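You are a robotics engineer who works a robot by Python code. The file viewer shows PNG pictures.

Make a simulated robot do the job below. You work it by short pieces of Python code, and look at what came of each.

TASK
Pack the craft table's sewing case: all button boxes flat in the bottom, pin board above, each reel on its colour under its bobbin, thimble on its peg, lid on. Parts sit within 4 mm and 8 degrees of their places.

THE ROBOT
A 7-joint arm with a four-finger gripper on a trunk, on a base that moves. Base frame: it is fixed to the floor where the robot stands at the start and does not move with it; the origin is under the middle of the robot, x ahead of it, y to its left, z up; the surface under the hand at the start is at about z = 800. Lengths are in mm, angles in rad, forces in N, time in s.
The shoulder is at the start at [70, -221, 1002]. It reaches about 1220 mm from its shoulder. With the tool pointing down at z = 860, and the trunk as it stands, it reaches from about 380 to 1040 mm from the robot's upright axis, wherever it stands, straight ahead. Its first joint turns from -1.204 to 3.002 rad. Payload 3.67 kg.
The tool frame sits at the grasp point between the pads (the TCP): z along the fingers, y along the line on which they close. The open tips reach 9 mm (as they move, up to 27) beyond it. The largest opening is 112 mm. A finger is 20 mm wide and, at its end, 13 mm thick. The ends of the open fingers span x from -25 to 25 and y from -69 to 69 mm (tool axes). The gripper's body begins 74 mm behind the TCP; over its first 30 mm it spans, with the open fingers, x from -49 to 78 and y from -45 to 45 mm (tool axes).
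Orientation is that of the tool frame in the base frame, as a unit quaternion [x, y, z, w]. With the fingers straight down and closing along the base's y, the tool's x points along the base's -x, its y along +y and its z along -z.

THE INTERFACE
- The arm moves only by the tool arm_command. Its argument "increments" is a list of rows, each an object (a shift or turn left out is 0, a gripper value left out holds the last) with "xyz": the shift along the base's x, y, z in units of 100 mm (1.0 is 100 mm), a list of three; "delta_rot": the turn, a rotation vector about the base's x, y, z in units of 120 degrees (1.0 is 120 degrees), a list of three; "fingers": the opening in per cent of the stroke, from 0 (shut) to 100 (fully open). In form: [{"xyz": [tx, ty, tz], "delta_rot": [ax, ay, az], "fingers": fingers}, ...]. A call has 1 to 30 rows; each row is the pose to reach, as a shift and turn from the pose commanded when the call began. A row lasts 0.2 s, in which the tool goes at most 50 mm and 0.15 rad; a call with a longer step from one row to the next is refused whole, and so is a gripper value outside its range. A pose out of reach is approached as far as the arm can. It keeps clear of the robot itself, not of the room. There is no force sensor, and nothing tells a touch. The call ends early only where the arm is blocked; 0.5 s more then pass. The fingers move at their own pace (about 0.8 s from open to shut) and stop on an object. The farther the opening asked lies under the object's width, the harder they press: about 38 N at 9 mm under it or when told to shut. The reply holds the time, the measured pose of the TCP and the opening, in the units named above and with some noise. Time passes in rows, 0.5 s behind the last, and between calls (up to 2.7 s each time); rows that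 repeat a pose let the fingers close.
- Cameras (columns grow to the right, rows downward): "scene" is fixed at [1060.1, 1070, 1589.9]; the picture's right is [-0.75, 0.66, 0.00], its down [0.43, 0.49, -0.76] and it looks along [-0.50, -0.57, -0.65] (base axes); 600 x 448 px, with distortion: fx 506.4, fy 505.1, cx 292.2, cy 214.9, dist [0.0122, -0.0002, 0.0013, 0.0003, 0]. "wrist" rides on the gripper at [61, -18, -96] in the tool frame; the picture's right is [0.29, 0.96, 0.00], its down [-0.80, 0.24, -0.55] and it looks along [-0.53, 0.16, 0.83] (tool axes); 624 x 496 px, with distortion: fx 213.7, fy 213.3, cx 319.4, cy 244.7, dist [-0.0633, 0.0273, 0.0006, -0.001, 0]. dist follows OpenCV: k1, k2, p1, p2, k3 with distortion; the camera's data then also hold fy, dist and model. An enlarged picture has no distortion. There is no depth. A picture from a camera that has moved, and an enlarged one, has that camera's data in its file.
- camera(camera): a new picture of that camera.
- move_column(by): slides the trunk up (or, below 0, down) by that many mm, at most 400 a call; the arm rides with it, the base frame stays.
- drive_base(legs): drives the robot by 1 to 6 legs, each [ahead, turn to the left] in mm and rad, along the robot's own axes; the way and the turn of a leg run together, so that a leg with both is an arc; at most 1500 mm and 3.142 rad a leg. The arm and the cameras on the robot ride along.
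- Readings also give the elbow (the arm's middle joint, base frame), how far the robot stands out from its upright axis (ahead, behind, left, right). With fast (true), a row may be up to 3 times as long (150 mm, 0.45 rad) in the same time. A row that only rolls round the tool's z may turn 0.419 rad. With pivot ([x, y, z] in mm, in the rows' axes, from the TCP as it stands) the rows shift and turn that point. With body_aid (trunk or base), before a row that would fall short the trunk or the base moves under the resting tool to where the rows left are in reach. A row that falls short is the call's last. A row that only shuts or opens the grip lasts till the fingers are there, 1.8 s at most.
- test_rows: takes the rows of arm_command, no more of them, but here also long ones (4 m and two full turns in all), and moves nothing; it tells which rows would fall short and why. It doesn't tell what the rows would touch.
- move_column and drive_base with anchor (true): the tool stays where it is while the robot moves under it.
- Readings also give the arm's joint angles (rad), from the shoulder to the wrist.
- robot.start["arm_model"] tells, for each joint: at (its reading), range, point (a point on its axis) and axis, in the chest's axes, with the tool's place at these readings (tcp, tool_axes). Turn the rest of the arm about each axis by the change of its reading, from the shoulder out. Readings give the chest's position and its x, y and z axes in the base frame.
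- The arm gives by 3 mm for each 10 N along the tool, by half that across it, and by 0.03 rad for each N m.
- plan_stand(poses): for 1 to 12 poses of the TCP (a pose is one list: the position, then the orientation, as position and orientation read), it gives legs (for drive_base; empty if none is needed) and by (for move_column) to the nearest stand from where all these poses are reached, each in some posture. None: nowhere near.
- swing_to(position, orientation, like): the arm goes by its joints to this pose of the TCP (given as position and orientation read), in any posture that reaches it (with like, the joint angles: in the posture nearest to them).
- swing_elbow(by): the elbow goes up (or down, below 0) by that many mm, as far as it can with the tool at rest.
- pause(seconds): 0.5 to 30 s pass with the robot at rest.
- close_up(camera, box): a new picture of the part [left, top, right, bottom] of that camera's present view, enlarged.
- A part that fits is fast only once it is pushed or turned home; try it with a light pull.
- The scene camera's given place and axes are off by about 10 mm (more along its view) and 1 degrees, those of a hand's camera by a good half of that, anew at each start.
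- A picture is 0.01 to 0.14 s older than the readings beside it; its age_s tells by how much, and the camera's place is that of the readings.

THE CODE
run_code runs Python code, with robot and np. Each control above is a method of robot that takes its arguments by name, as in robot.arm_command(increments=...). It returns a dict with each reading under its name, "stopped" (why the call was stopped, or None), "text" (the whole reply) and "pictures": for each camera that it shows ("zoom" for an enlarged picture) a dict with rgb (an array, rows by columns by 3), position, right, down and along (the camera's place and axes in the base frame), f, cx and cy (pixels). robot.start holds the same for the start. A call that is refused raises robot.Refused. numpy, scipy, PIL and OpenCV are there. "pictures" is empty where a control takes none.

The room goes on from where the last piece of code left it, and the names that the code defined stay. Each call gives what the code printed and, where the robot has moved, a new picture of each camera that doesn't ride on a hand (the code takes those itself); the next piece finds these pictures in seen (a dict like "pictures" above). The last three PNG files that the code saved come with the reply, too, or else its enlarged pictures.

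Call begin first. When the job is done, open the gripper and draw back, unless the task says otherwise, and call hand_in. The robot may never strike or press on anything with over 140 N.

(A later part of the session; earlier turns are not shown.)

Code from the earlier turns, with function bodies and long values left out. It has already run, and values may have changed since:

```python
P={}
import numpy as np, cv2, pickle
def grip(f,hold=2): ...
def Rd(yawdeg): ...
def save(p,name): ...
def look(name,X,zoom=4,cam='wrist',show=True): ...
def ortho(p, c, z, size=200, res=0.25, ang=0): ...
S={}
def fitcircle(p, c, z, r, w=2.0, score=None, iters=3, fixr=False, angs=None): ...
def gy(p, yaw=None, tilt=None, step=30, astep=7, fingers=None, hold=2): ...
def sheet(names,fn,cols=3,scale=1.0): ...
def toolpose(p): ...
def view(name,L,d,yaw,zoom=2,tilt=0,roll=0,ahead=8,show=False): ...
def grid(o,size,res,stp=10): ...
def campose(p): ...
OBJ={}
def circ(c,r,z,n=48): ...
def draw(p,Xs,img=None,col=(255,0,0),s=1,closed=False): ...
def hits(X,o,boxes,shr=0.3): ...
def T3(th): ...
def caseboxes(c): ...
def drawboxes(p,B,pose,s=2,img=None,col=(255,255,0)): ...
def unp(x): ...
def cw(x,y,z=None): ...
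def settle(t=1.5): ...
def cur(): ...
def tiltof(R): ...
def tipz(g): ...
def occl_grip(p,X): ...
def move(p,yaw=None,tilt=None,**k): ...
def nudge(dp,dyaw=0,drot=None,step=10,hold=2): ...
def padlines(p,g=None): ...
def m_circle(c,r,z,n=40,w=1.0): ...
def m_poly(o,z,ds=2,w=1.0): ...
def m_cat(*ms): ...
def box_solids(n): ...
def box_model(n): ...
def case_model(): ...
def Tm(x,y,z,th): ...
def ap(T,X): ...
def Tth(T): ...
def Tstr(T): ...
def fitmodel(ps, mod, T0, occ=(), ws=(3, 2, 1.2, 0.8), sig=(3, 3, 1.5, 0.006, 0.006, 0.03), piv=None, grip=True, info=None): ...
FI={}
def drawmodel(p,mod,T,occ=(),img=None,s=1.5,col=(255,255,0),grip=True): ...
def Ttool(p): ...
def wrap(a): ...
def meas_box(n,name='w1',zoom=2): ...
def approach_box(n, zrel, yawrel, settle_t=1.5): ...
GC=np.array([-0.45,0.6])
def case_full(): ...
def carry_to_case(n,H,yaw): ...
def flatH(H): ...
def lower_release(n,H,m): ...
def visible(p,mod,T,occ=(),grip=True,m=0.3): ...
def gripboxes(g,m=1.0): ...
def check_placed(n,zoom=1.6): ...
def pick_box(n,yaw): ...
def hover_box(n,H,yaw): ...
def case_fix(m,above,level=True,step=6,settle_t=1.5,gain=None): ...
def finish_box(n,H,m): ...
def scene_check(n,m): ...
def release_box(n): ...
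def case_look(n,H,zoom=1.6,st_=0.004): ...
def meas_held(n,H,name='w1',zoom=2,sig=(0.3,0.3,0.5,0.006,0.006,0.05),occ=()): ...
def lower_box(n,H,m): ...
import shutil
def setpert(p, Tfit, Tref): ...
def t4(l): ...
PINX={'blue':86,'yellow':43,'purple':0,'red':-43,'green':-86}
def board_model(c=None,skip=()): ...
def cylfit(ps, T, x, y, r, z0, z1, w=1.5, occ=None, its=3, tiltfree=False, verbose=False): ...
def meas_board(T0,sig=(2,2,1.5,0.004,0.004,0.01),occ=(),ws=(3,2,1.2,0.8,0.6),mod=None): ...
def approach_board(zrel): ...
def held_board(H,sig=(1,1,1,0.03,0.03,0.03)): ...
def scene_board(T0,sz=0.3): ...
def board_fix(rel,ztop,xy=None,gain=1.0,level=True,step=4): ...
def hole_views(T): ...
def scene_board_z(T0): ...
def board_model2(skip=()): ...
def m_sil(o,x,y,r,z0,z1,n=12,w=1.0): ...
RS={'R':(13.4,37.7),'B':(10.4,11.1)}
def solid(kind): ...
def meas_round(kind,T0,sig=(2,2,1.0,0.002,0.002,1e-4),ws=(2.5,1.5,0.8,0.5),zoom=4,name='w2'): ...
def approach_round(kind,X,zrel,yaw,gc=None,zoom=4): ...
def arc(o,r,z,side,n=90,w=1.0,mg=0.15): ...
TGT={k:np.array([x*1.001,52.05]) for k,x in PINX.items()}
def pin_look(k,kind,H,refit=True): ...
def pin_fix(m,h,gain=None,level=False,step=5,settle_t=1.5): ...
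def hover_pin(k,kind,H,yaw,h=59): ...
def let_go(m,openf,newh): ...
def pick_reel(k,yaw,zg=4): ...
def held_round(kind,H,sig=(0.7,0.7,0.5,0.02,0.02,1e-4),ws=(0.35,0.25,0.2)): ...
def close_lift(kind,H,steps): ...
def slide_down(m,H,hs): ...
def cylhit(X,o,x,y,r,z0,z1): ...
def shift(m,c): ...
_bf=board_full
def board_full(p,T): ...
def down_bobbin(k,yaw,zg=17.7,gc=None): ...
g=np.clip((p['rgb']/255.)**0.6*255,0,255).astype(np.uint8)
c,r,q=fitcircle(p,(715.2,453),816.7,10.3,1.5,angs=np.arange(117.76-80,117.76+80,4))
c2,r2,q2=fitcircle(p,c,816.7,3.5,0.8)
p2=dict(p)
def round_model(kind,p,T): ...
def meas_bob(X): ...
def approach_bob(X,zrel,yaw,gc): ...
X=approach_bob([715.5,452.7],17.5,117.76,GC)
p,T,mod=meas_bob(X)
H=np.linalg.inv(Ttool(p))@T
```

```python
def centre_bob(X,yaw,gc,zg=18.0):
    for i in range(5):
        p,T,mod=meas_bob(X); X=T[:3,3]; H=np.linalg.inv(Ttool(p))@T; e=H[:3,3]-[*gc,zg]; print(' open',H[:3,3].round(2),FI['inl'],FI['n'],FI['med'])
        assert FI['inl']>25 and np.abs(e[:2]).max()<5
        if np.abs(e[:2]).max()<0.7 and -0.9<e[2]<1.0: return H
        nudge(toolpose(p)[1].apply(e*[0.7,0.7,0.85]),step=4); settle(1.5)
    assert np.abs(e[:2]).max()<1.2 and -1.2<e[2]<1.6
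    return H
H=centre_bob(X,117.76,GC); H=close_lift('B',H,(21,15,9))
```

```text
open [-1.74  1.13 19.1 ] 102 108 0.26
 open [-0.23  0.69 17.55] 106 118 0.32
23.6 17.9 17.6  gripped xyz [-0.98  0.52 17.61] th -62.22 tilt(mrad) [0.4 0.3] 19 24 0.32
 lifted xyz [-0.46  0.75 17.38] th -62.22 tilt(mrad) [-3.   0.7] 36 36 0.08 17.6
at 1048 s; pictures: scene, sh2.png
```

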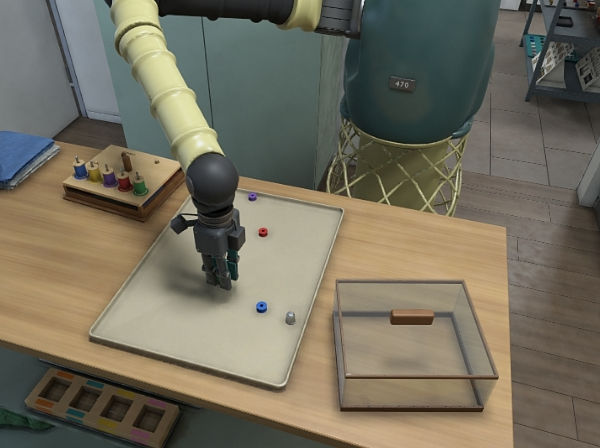

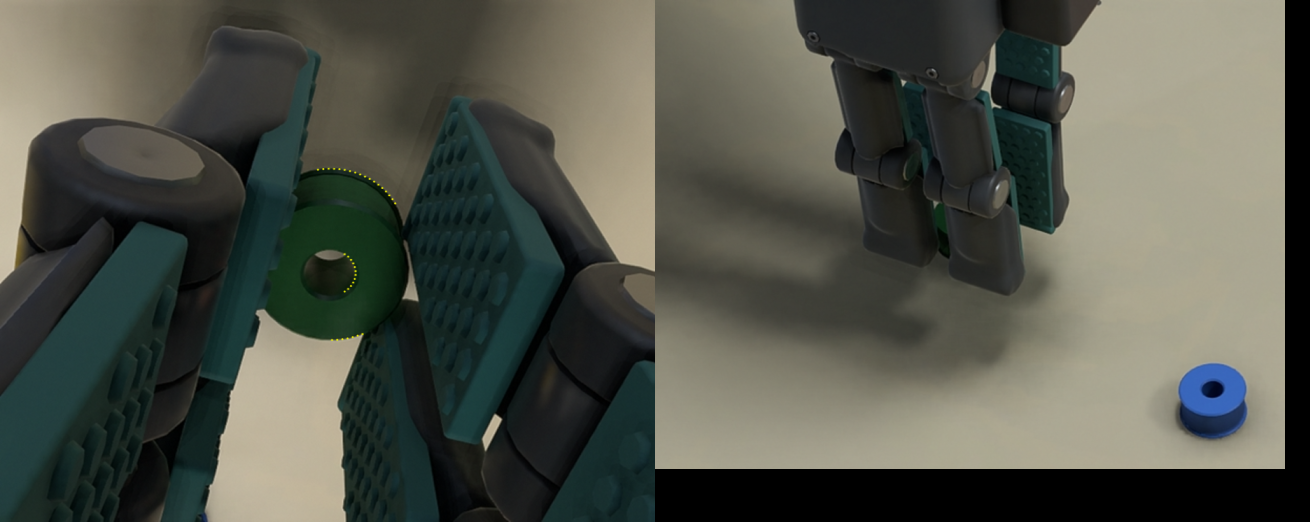

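```python
_gb=gripboxes
def gripboxes(g,m=1.0):
    if S.get('light'):
        t=tipz(g); B=[]
        for s in(-1,1):
            y=sorted([s*(g/2+0.6-0.9),s*(g/2+15)]); B.append([-25,y[0]+0.7,t-40,25,y[1]+0.7,t])
        return B
    return _gb(g,m)
def meas_round(kind,T0,sig=(2,2,1.0,0.002,0.002,1e-4),ws=(2.5,1.5,0.8,0.5),zoom=4,name='w2'):
    p=look(name,ap(T0,[0,0,-RS[kind][1]/3]),zoom,show=False); mod=round_model(kind,p,T0); S['light']=True
    try: T=fitmodel(p,mod,T0,sig=sig,ws=ws); v=visible(p,mod,T); mod['m']=tuple(a[v] for a in mod['m'])
    finally: S['light']=False
    return p,T,mod
H=flatH(H); H[:3,3]=[-0.44,0.73,17.4]
p,T,mod,H2=held_round('B',H); print(Tstr(H2),FI); save(drawmodel(p,mod,T,grip=False),'sh2.png')
m=hover_pin('green','B',H,117.76)
```

```text
xyz [-0.39  0.71 17.2 ] th -62.22 tilt(mrad) [-3.4  3. ] {'n': 75, 'inl': 75, 'med': 0.07, 'sd': array([ 0.1 ,  0.11,  0.24,  9.59, 11.31,  0.1 ])}
 bottom err [ 1.49 -0.51] h 69.71 top err [ 1.49 -0.51] | part n73 H [-0.42  0.7  17.28] board n498/500 med 0.12 off [ 0.55  0.51 -1.01] tilt [ 0.6 -0.3]
 bottom err [ 0.04 -0.05] h 61.90 top err [ 0.05 -0.05] | part n73 H [-0.43  0.72 17.28] board n482/485 med 0.13 off [-0.24  1.09 -1.3 ] tilt [1.1 0.4]
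 bottom err [-0.19 -0.2 ] h 59.26 top err [-0.18 -0.21] | part n70 H [-0.44  0.72 17.32] board n477/481 med 0.13 off [-0.79  0.49 -1.26] tilt [ 0.3 -0.2]
at 1062 s; pictures: scene, sh2.png, sh.png
```

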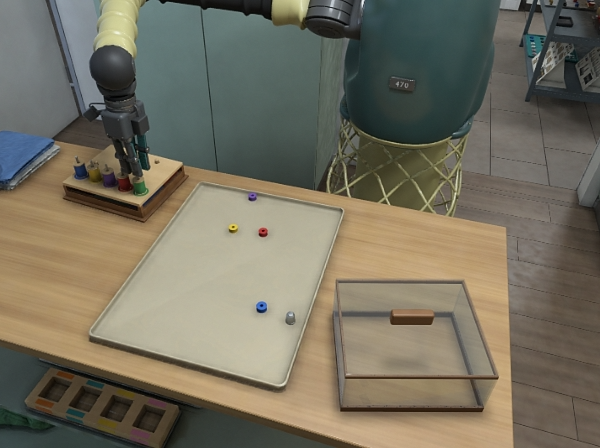

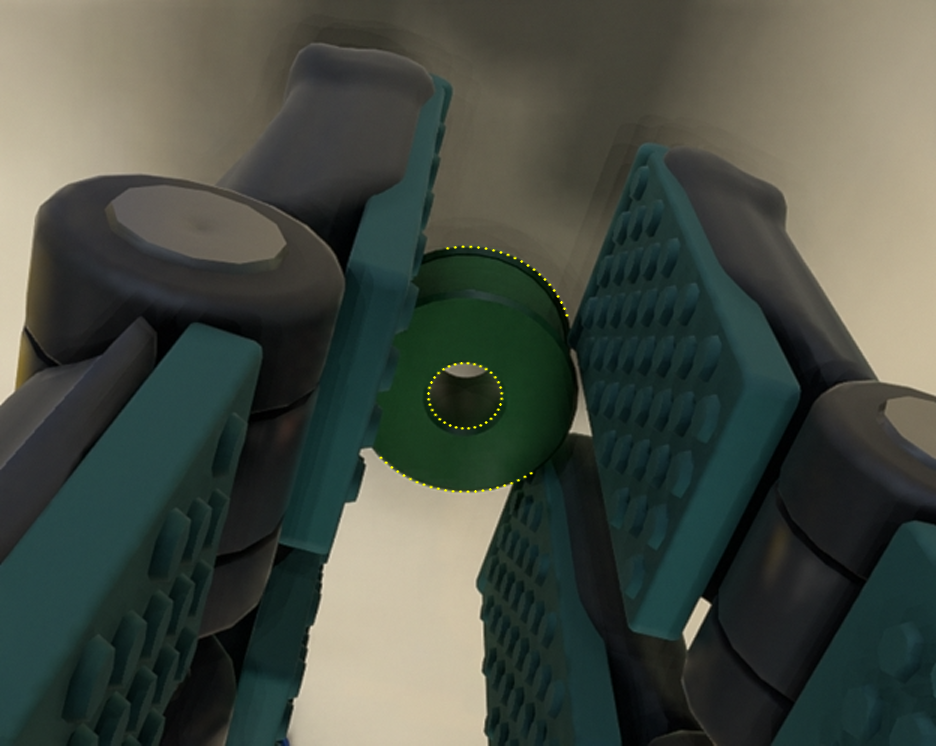

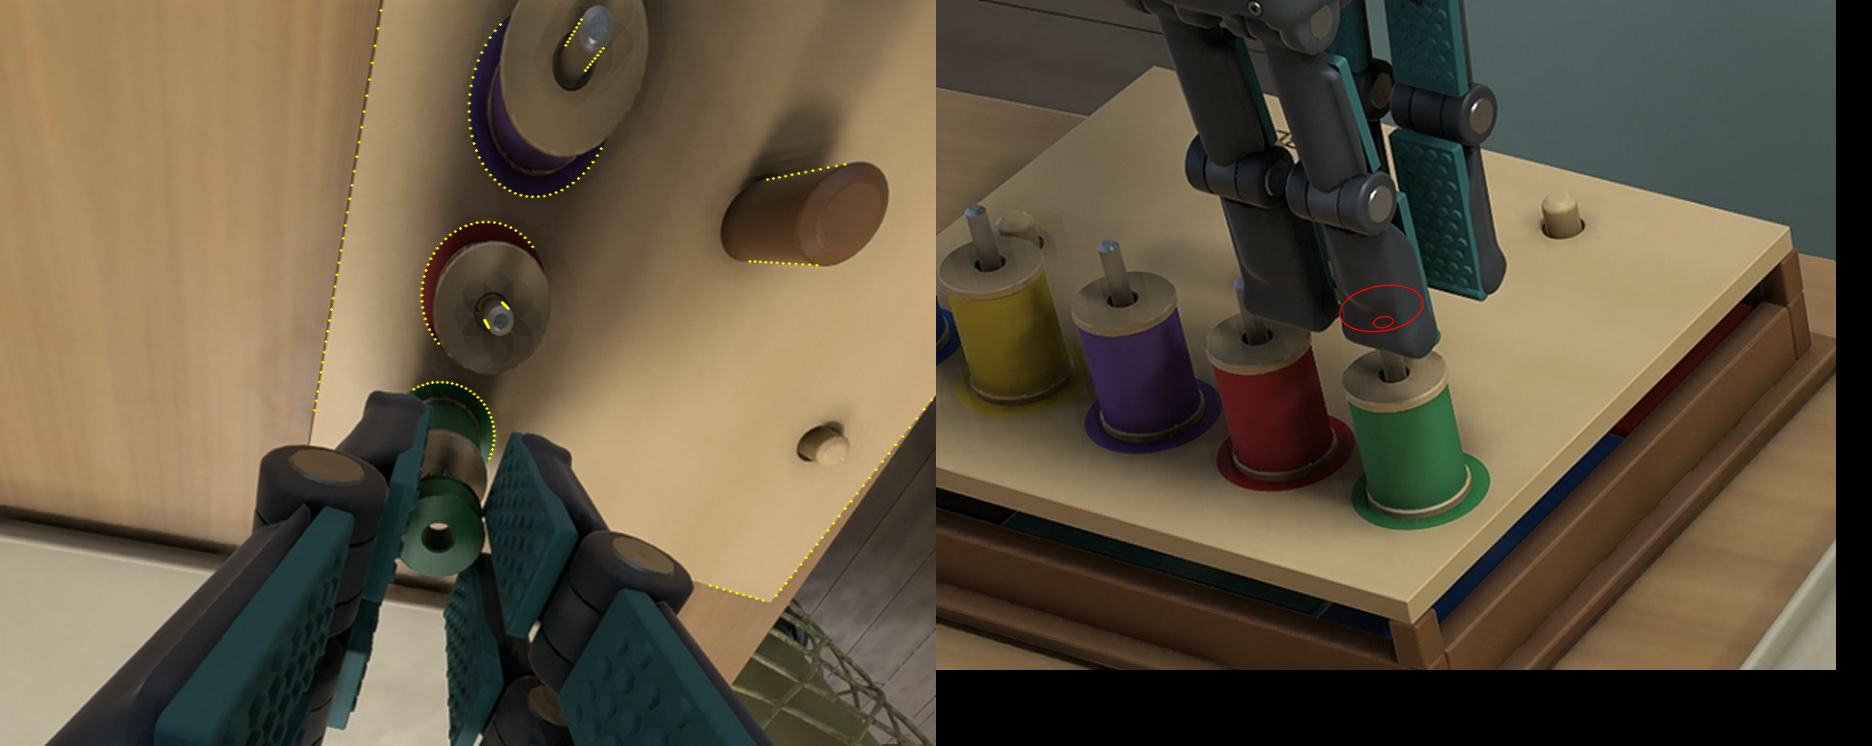

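```python
m=slide_down(m,H,(53,45,38.9)); let_go(m,24,49)
```

```text
bottom err [-0.38 -0.3 ] h 52.89 top err [-0.36 -0.3 ] | part n67 H [-0.45  0.72 17.31] board n459/462 med 0.13 off [-0.11  0.6  -1.78] tilt [ 1.3 -0.3]
 bottom err [ 0.   -0.21] h 45.40 top err [ 0.01 -0.22] | part n63 H [-0.46  0.71 17.32] board n438/443 med 0.13 off [ 0.65  0.96 -1.4 ] tilt [ 1.  -1.3]
 bottom err [-0.25  0.21] h 39.25 top err [-0.23  0.2 ] | part n57 H [-0.44  0.67 17.31] board n416/421 med 0.15 off [-0.28  0.52  0.39] tilt [ 1.3 -1.1]
at 1075 s; pictures: scene, sh.png
```

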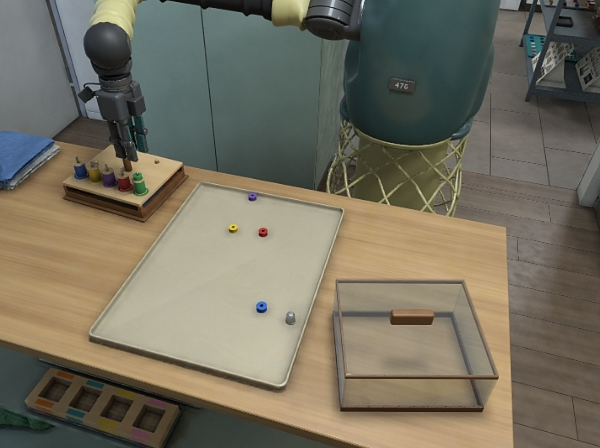

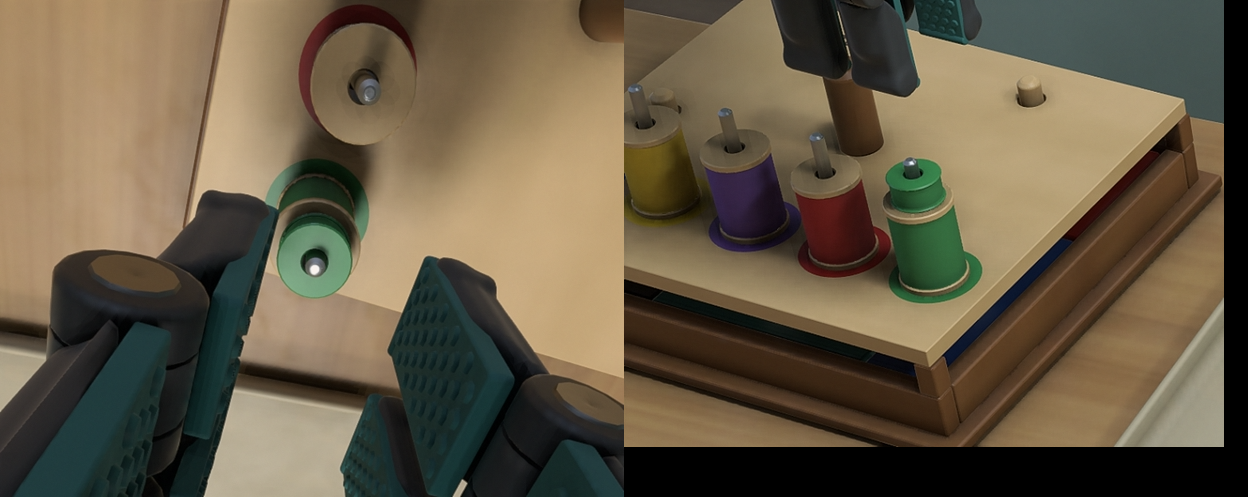

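```python
def pick_bob(k,yaw,gc=None):
    gc=GC if gc is None else np.array(gc)
    X=OBJ['B_'+k].copy(); X[2]=816.7; c=X-Rd(yaw).apply([*gc,0])
    gy([*S['cp'][:2],max(S['cp'][2],975)],fingers=30,step=20); gy([*c[:2],975],yaw); gy([*c[:2],880],yaw,step=15); settle(2)
    X=approach_bob(X,42,yaw,gc); X=approach_bob(X,22,yaw,gc); H=centre_bob(X,yaw,gc)
    return H
def grab_bob(H):
    for f in(21,15,9): grip(f,3); print(S['gap'],end=' ')
    assert 16<S['gap']<20
    H=flatH(H); H[:3,3]=[-0.44,0.72,H[2,3]]; nudge([0,0,30],step=6); settle(1.0)
    p,T,mod,H2=held_round('B',H,sig=(0.15,0.15,0.6,0.01,0.01,1e-4),ws=(0.8,0.5,0.3,0.2)); print(' lifted',Tstr(H2),FI['inl'],FI['n'],FI['med'],S['gap'])
    save(drawmodel(p,mod,T,grip=False,s=1),'sh2.png'); assert FI['inl']>40 and np.abs(H2[:2,3]-GC).max()<0.6
    H[2,3]=H2[2,3]; return H
def put_bob(k,H,yaw):
    m=hover_pin(k,'B',H,yaw); assert np.linalg.norm(m['e'][:2])<0.65
    m=slide_down(m,H,(53,45,38.9)); let_go(m,24,49)
H=grab_bob(pick_bob('red',117.76)); put_bob('red',H,117.76)
```

```text
in tool [-1.28  1.34 62.7 ] world [547.41 366.51 816.78] 88 95 0.24 dp [ -1.16   0.36 -20.7 ]
 in tool [-0.59  0.38 41.35] world [548.51 366.35 816.73] 106 113 0.18 dp [  0.01   0.25 -19.35]
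 open [-0.65  0.68 21.91] 89 90 0.22
 open [ 0.41  0.45 17.5 ] 101 117 0.2
 open [-0.08  0.62 18.33] 115 118 0.22
23.8 18.0 17.7  lifted xyz [-0.42  0.71 17.67] th -62.30 tilt(mrad) [-2.1  1.3] 79 80 0.11 17.7
 bottom err [ 0.78 -1.14] h 69.84 top err [ 0.8  -1.15] | part n66 H [-0.39  0.68 17.59] board n491/491 med 0.12 off [-0.26 -0.09 -1.43] tilt [ 2.2 -1. ]
 bottom err [-0.37  0.  ] h 62.61 top err [-0.35 -0.01] | part n62 H [-0.4   0.69 17.62] board n478/479 med 0.12 off [ 0.05 -0.63 -0.45] tilt [ 1.5 -1.3]
 bottom err [ 0.23 -0.04] h 59.54 top err [ 0.24 -0.06] | part n70 H [-0.42  0.74 17.71] board n471/472 med 0.12 off [-1.45 -0.02 -0.73] tilt [ 1.1 -2. ]
 bottom err [-0.06 -0.31] h 52.81 top err [-0.04 -0.33] | part n65 H [-0.42  0.71 17.68] board n457/458 med 0.13 off [ 0.73  0.75 -1.2 ] tilt [ 1.8 -2.1]
 bottom err [0.08 0.39] h 44.46 top err [0.09 0.37] | part n59 H [-0.36  0.64 17.67] board n422/424 med 0.14 off [ 0.42  0.43 -0.67] tilt [ 1.2 -2. ]
 bottom err [-0.22  0.03] h 39.29 top err [-0.2   0.01] | part n54 H [-0.36  0.67 17.7 ] board n401/408 med 0.14 off [-0.25  1.01 -0.86] tilt [ 2.4 -2. ]
at 1125 s; pictures: scene, sh2.png, sh.png
```

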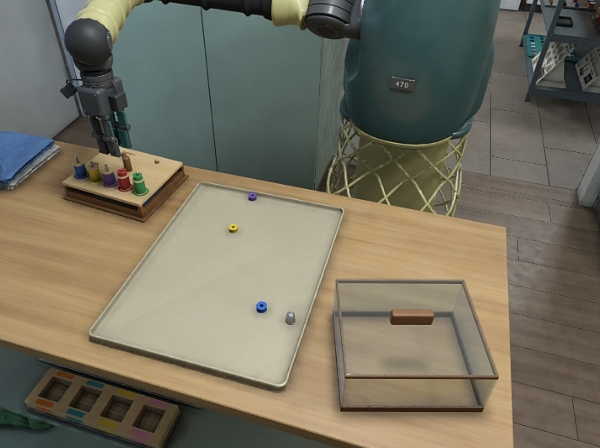

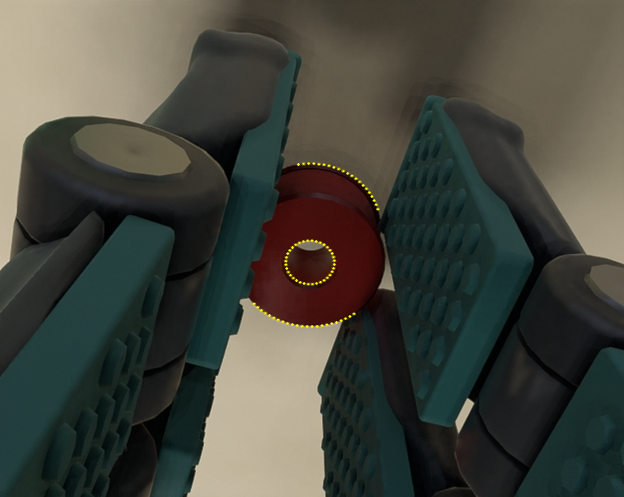

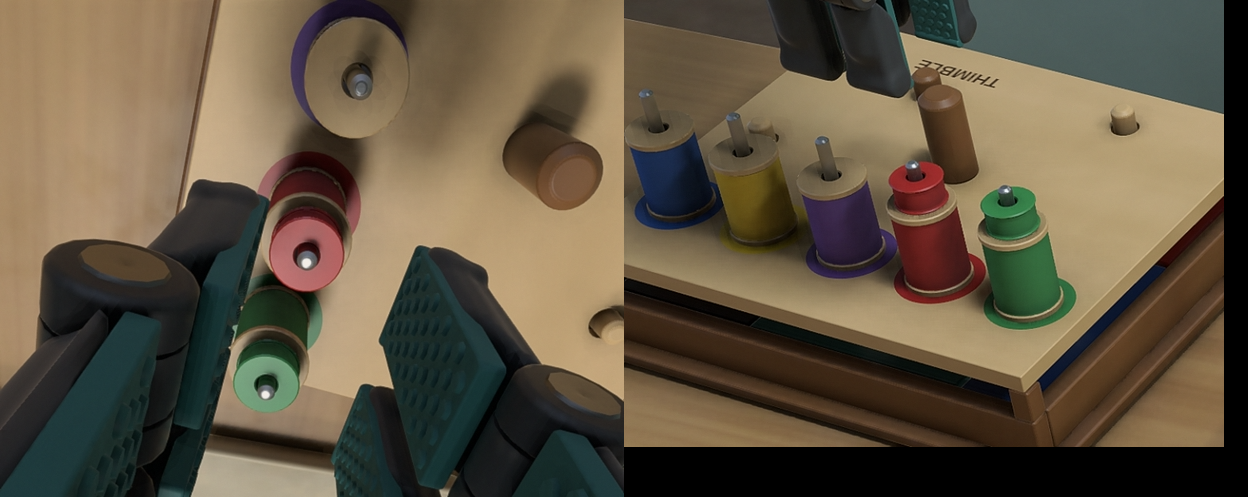

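```python
H=grab_bob(pick_bob('yellow',117.76)); put_bob('yellow',H,117.76); shutil.copy('sh.png','sh3.png')
H=grab_bob(pick_bob('blue',27.76)); m=hover_pin('blue','B',H,-62.24)
```

```text
in tool [-0.72  1.64 62.68] world [593.8  313.33 816.8 ] 114 117 0.27 dp [ -1.03   0.01 -20.68]
 in tool [ 0.05  0.41 40.54] world [594.19 312.55 816.7 ] 108 117 0.12 dp [  0.39  -0.25 -18.54]
 open [-1.13  0.6  24.01] 83 88 0.27
 open [-0.65  0.46 18.43] 86 100 0.32
24.1 18.1 18.0  lifted xyz [-0.45  0.71 17.84] th -62.23 tilt(mrad) [-2.9 -1. ] 71 73 0.06 18.0
 bottom err [-0.05 -1.07] h 71.00 top err [-0.03 -1.07] | part n74 H [-0.42  0.69 17.74] board n418/419 med 0.09 off [ 0.09  0.53 -1.41] tilt [ 1.3 -0.6]
 bottom err [1.58 0.31] h 61.64 top err [1.58 0.29] | part n69 H [-0.43  0.71 17.75] board n409/409 med 0.10 off [ 0.66  0.7  -0.07] tilt [ 0.8 -1.4]
 bottom err [-0.07  0.36] h 58.60 top err [-0.06  0.33] | part n72 H [-0.44  0.71 17.76] board n416/416 med 0.10 off [0.1  0.96 0.04] tilt [ 1.1 -2.4]
 bottom err [-0.62  0.02] h 53.15 top err [-0.61 -0.01] | part n68 H [-0.47  0.7  17.78] board n400/400 med 0.10 off [-0.42  1.26 -1.02] tilt [ 1.3 -2.6]
 bottom err [-0.39 -0.26] h 45.14 top err [-0.38 -0.29] | part n56 H [-0.4   0.68 17.74] board n388/388 med 0.11 off [ 0.34  1.07 -0.88] tilt [ 0.7 -2.9]
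 bottom err [ 0.48 -0.17] h 39.35 top err [ 0.49 -0.21] | part n59 H [-0.38  0.68 17.73] board n369/370 med 0.11 off [ 1.87  1.08 -0.49] tilt [ 1.1 -3.9]
 in tool [-1.16  0.23 62.69] world [686.4 537.9 816.8] 116 120 0.2 dp [  1.16  -0.14 -20.69]
 in tool [-0.31  2.13 41.34] world [685.86 537.62 816.78] 102 119 0.29 dp [ -1.     1.34 -19.33]
 open [-1.38  0.78 21.92] 76 86 0.36
 open [-0.45  0.39 18.11] 105 105 0.19
24.1 17.8 17.8  lifted xyz [-0.42  0.71 18.08] th -152.50 tilt(mrad) [-1.5 -1. ] 77 77 0.09 17.8
 bottom err [ 2.25 -0.36] h 71.56 top err [ 2.24 -0.35] | part n71 H [-0.4   0.69 17.96] board n420/423 med 0.10 off [-0.01  0.06 -0.63] tilt [-0.5  1.3]
 bottom err [ 0.24 -0.59] h 61.72 top err [ 0.25 -0.58] | part n71 H [-0.39  0.69 17.96] board n413/415 med 0.10 off [ 0.4   1.62 -0.86] tilt [0.8 1.4]
 bottom err [ 0.06 -0.07] h 58.25 top err [ 0.07 -0.05] | part n67 H [-0.39  0.68 17.96] board n406/408 med 0.12 off [ 1.81 -0.92 -1.04] tilt [0.2 1.7]
at 1210 s; pictures: scene, sh3.png, sh2.png, sh.png
```

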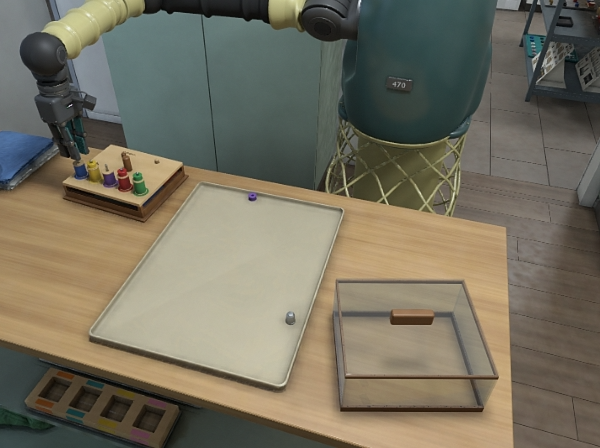

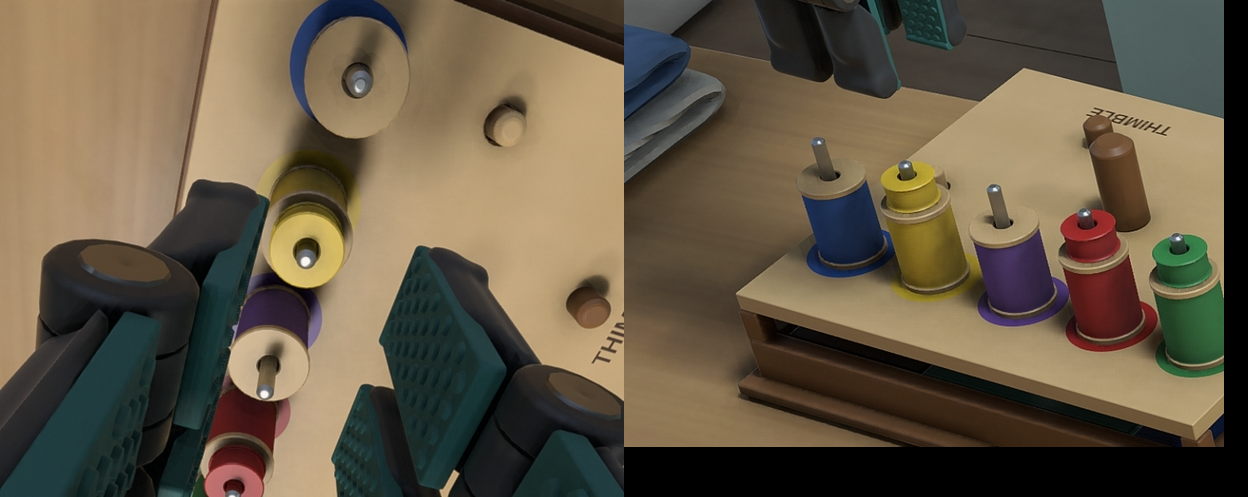

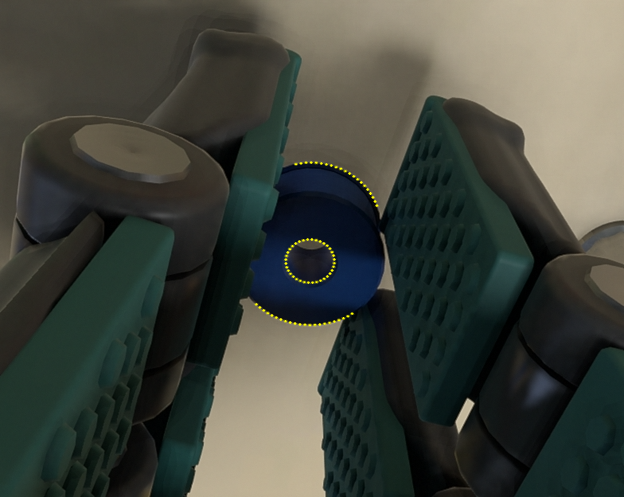

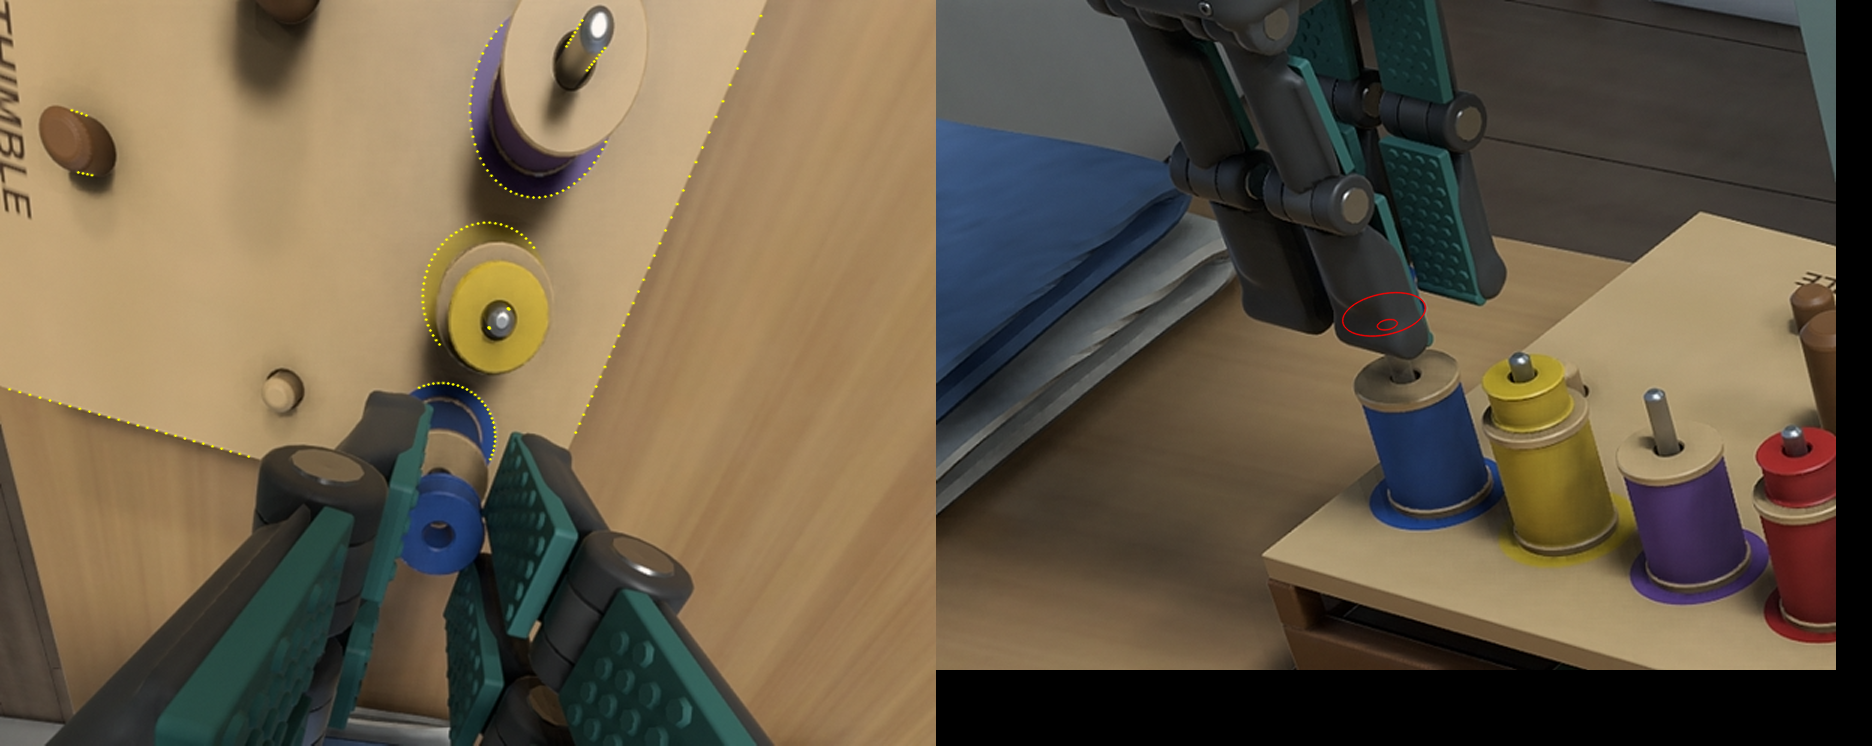

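```python
m=slide_down(m,H,(53,45,38.9)); let_go(m,24,49)
Xp=OBJ['B_purple'].copy()
gy([*S['cp'][:2],990],fingers=100)
view('k0',Xp,170,36,4); view('k1',Xp,170,126,4); view('k2',Xp,170,216,4)
ims=[grid(ortho(P[n],Xp,814,80,0.2,36-90),80,0.2) for n in('k0','k1','k2')]
sheet(ims,'sh2.png',3)
```

```text
bottom err [-0.78  0.35] h 53.19 top err [-0.78  0.36] | part n67 H [-0.39  0.69 17.97] board n392/394 med 0.11 off [ 0.72 -0.4  -0.48] tilt [0.4 1. ]
 bottom err [-0.6   0.14] h 44.91 top err [-0.6   0.16] | part n67 H [-0.38  0.69 17.97] board n372/375 med 0.10 off [-0.32  1.02 -0.58] tilt [0.3 1.3]
 bottom err [-0.66 -0.15] h 39.21 top err [-0.66 -0.14] | part n63 H [-0.36  0.69 17.99] board n360/362 med 0.11 off [-0.03  1.67 -1.02] tilt [-0.   1.6]
k0 err [ 0.02 -2.2  -0.95] [-4.5  1.3 -0. ] [ 2.267  1.042  0.648  2.365 -1.536 -1.136  1.059] 1154.8
k1 err [ 1.1  -0.46 -0.81] [ 6.1 -1.6  1.4] [ 2.278  1.051  0.642  2.487 -1.592 -1.131 -0.387] 1154.9
k2 err [ 1.65 -0.59 -2.05] [ 1.9  3.1 -1.5] [ 2.386  1.227  0.539  2.512 -1.62  -1.227 -2.08 ] 1154.9
at 1240 s; pictures: scene, sh.png, sh2.png
```

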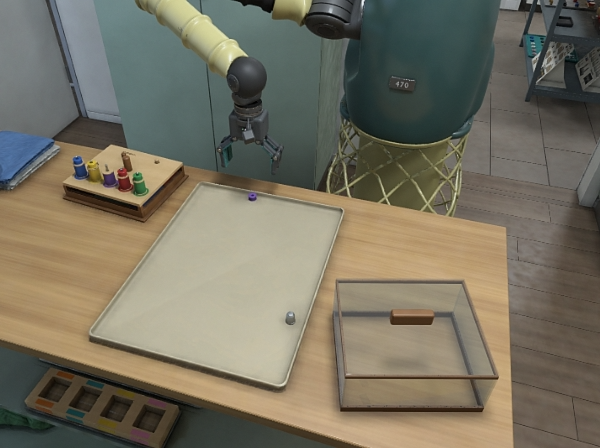

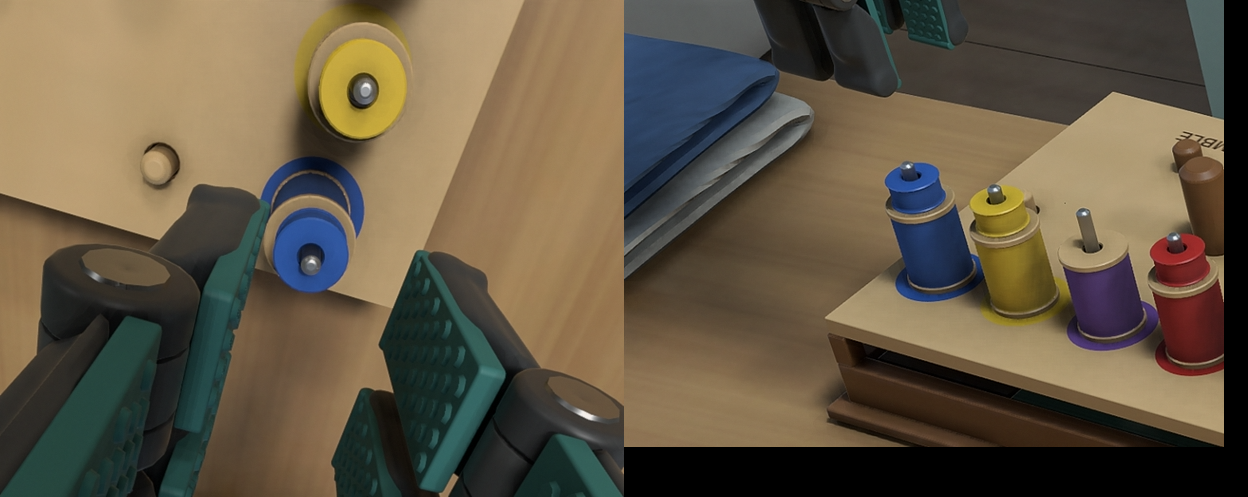

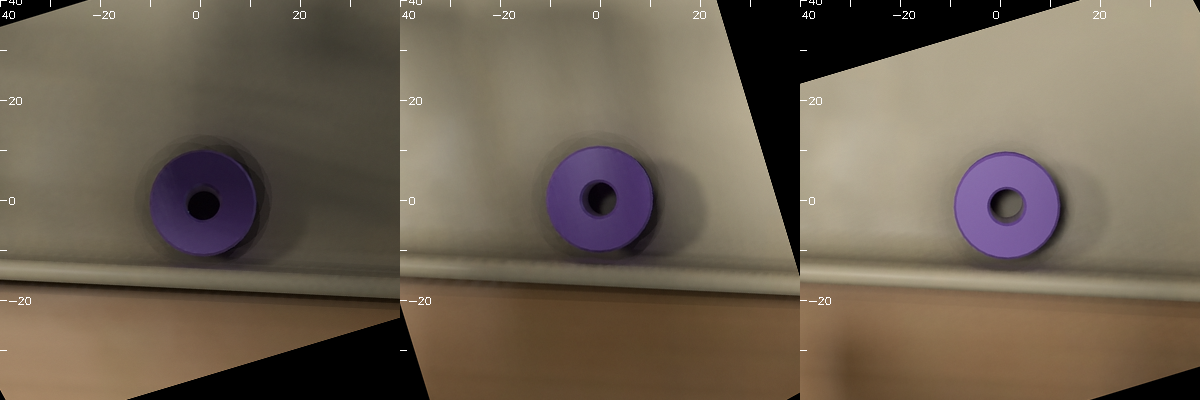

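```python
gy([520,270,975],33.3,fingers=30)
gc=np.array([17.5,0.65]); H=pick_bob('purple',33.3,gc)
p=P['w2']; s=look('s1',OBJ['B_purple'],8,cam='scene',show=False)
sheet([p['rgb'],s['rgb']],'sh.png',2,1.3)
```

```text
in tool [17.11  1.38 62.78] world [488.67 245.62 816.74] 98 103 0.19 dp [  0.08   0.91 -20.82]
 in tool [18.1   1.23 40.83] world [487.6  245.38 816.72] 88 88 0.11 dp [ -0.79   0.18 -18.85]
 open [17.62  0.34 22.26] 88 94 0.15
 open [17.04  0.79 19.79] 93 98 0.27
 open [17.32  0.72 18.37] 79 82 0.27
at 1262 s; pictures: scene, sh.png
```

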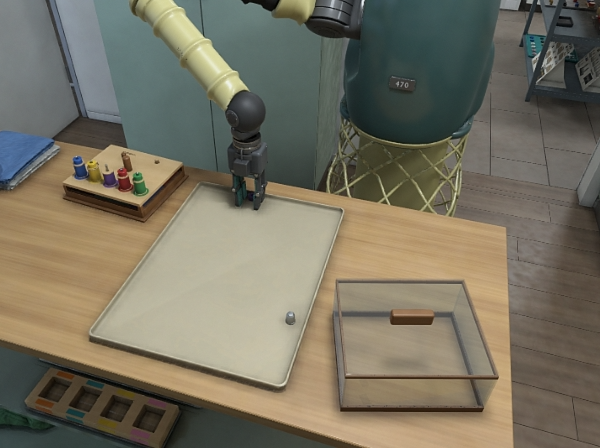

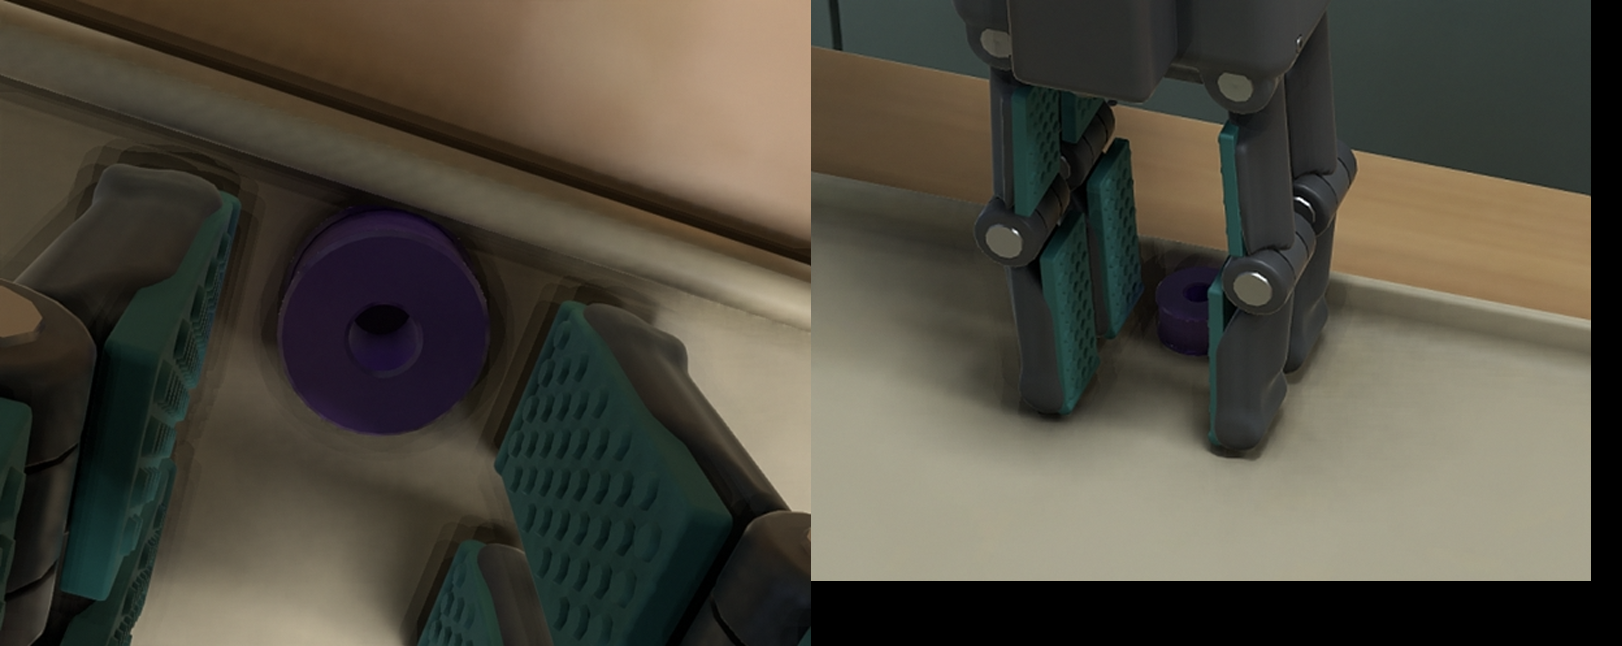

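```python
for f in(22,17,13): grip(f,3); print(S['gap'],end=' ')
z0=cur()[0][2]
d=np.array([np.cos(np.radians(33.3)),np.sin(np.radians(33.3)),0])
nudge(d*1.5+[0,0,5],step=3); settle(1)
p,T,mod,H2=held_round('B',H,sig=(1,1,0.6,0.02,0.02,1e-4),ws=(1.5,0.8,0.4,0.25)); print(Tstr(H2),FI); img=drawmodel(p,mod,T,grip=False,s=1)
assert np.abs(H2[:3,3]-H[:3,3]).max()<1.5
nudge(d*90,step=12); settle(1.5)
p,T,mod,H2=held_round('B',H2); print(Tstr(H2),FI,T[:3,3])
nudge([0,0,816.9-T[2,3]],step=2); settle(1.2)
p,T,mod,H2=held_round('B',H2); print(Tstr(H2),T[:3,3])
grip(30,4); settle(0.5); nudge([0,0,30],step=6); settle(1)
OBJ['B_purple']=T[:3,3].copy()
p,T,mod=meas_bob(OBJ['B_purple']); print(T[:3,3],FI); OBJ['B_purple']=T[:3,3].copy()
sheet([img,drawmodel(p,mod,T,grip=False,s=1)],'sh.png',2)
```

```text
24.9 21.2 20.5 xyz [16.94  1.1  18.47] th -146.89 tilt(mrad) [  2.  -33.6] {'n': 79, 'inl': 61, 'med': 0.31, 'sd': array([ 0.11,  0.16,  0.33, 14.44, 13.1 ,  0.1 ])}
xyz [16.85  1.07 18.74] th -146.91 tilt(mrad) [ 14.1 -53.2] {'n': 86, 'inl': 81, 'med': 0.17, 'sd': array([ 0.1 ,  0.13,  0.28, 11.43, 12.09,  0.1 ])} [564.941 296.579 819.147]
xyz [16.85  1.04 18.78] th -146.92 tilt(mrad) [ 20.  -60.4] [565.058 295.763 817.621]
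[565.848 296.344 816.695] {'n': 99, 'inl': 92, 'med': 0.28, 'sd': array([0.05, 0.06, 0.14, 1.99, 2.  , 0.1 ])}
at 1276 s; pictures: scene, sh.png
```

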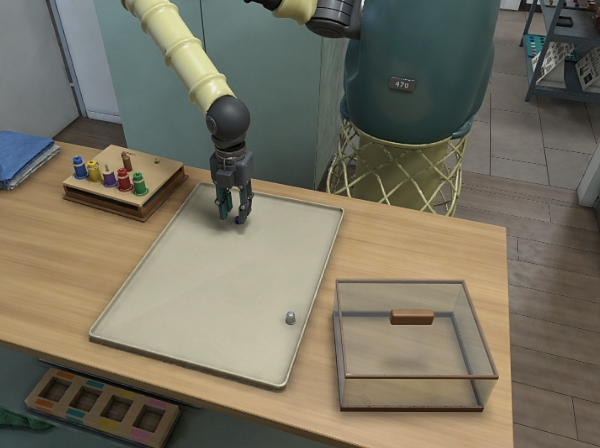

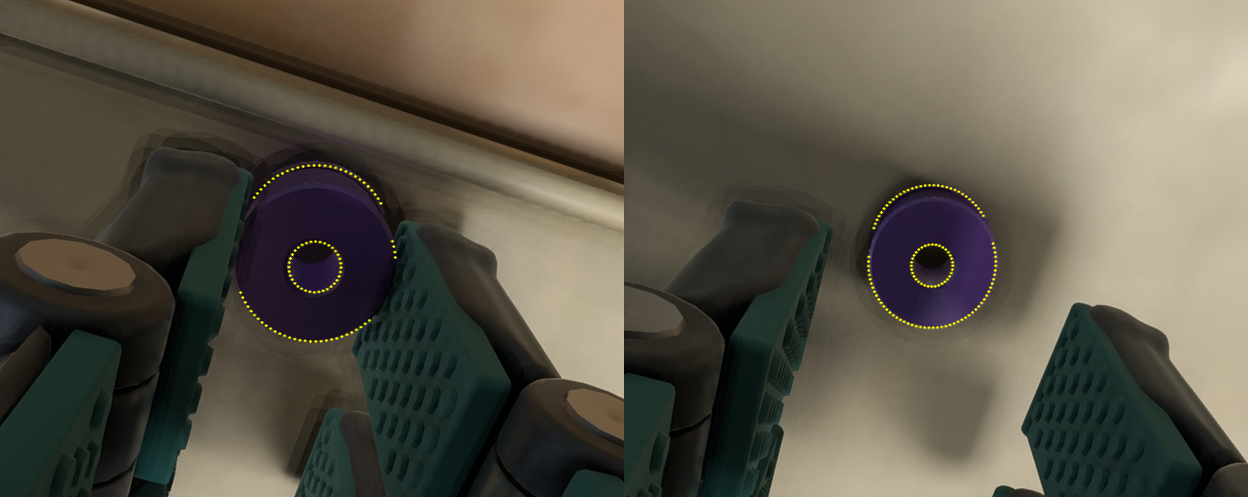

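```python
H=grab_bob(pick_bob('purple',117.76)); put_bob('purple',H,117.76)
s=look('s_th',[660.3,595.5,816],16,cam='scene',show=False); sheet([s['rgb']],'sh3.png',1,1.5)
```

```text
in tool [-1.66  2.61 61.71] world [565.5  296.28 816.7 ] 111 111 0.09 dp [ -2.25   0.38 -19.71]
 in tool [-0.19  0.78 42.49] world [563.58 295.3  816.78] 108 108 0.16 dp [  0.07  -0.26 -20.49]
 open [-1.    0.32 22.36] 104 114 0.25
 open [ 0.29 -0.09 17.96] 107 116 0.19
 open [-0.37  0.75 16.91] 102 119 0.14
 open [-0.74  0.8  18.92] 111 119 0.26
23.4 18.3 18.1  lifted xyz [-0.4   0.7  18.72] th -62.34 tilt(mrad) [-2.7  3.1] 79 79 0.08 18.1
 bottom err [ 1.05 -0.57] h 71.10 top err [ 1.1  -0.61] | part n64 H [-0.38  0.68 18.7 ] board n510/510 med 0.09 off [-0.64  1.33 -1.33] tilt [ 4.7 -2.8]
 bottom err [ 0.55 -0.5 ] h 61.57 top err [ 0.6  -0.54] | part n59 H [-0.4   0.73 18.76] board n480/481 med 0.10 off [-0.46  0.73  0.09] tilt [ 4.5 -3.3]
 bottom err [-0.24  0.37] h 58.85 top err [-0.2   0.34] | part n64 H [-0.41  0.72 18.78] board n472/473 med 0.10 off [-0.33  1.01 -1.26] tilt [ 3.6 -3.1]
 bottom err [-0.52  0.15] h 52.84 top err [-0.48  0.11] | part n65 H [-0.4   0.7  18.75] board n450/454 med 0.11 off [ 0.76  0.34 -0.41] tilt [ 3.9 -3.8]
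 bottom err [ 0.85 -0.26] h 45.15 top err [ 0.9 -0.3] | part n66 H [-0.3   0.68 18.72] board n420/426 med 0.10 off [ 0.16  1.45 -0.92] tilt [ 4.9 -3.3]
 bottom err [0.15 0.02] h 39.14 top err [ 0.2 -0. ] | part n58 H [-0.34  0.66 18.77] board n399/403 med 0.10 off [-0.86 -0.04 -0.63] tilt [ 3.8 -2.4]
at 1329 s; pictures: scene, sh2.png, sh.png, sh3.png
```

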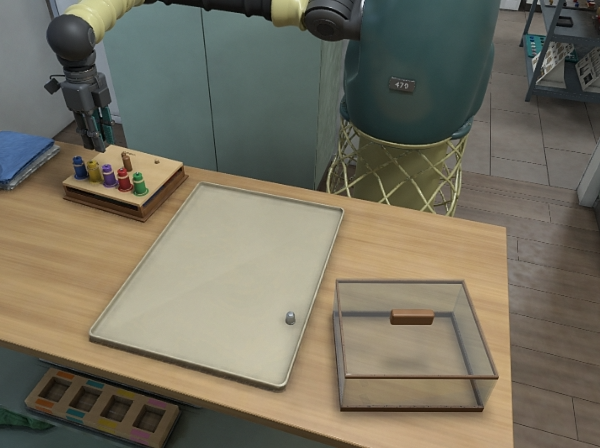

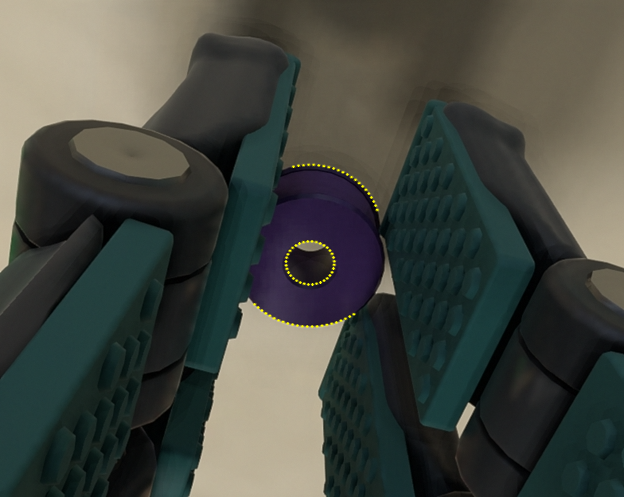

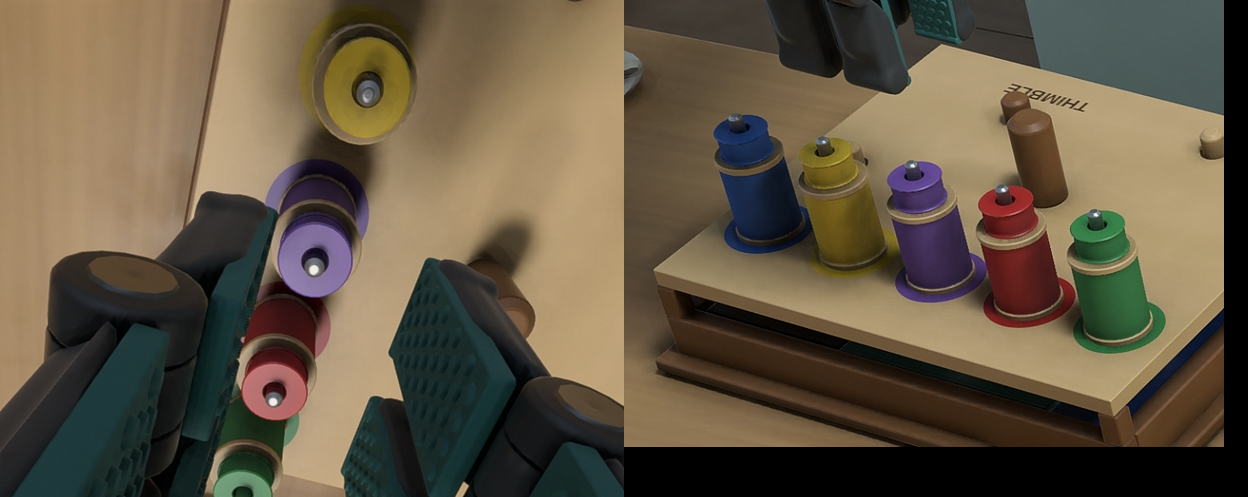

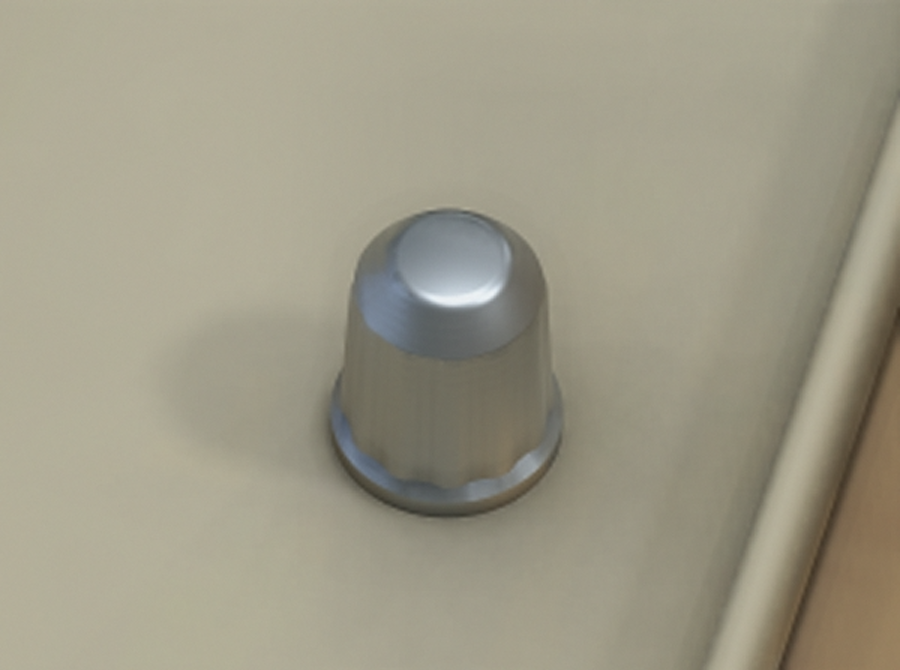

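```python
Xt_=np.array([660.3,595.5,816.])
gy([*S['cp'][:2],990],fingers=100)
view('k0',Xt_,190,33.3,3,ahead=10); view('k1',Xt_,190,123.3,3,ahead=10)
ims=[grid(ortho(P[n],Xt_,z,100,0.2,33.3-90),100,0.2) for n,z in(('k0',806.5),('k1',806.5),('k1',815))]
sheet(ims,'sh.png',3)
s=P['s_th']; 
Ls=[circ((660.2,595.6),r,z) for r,z in[(10,805.5),(10,807),(8.2,822.5),(4.7,826.7)]]
save(draw(s,Ls,s=1.5),'sh2.png')
```

```text
k0 err [-0.73 -1.84 -1.14] [-2.1  3.5  1.2] [ 2.016  0.351  0.824  1.524 -1.056 -1.065  0.822] 1153.1
k1 err [ 1.91  0.57 -0.7 ] [ 0.7 -0.7 -1. ] [ 1.93   0.433  1.007  1.627 -1.239 -1.168 -0.592] 1153.2
at 1342 s; pictures: scene, sh.png, sh2.png
```

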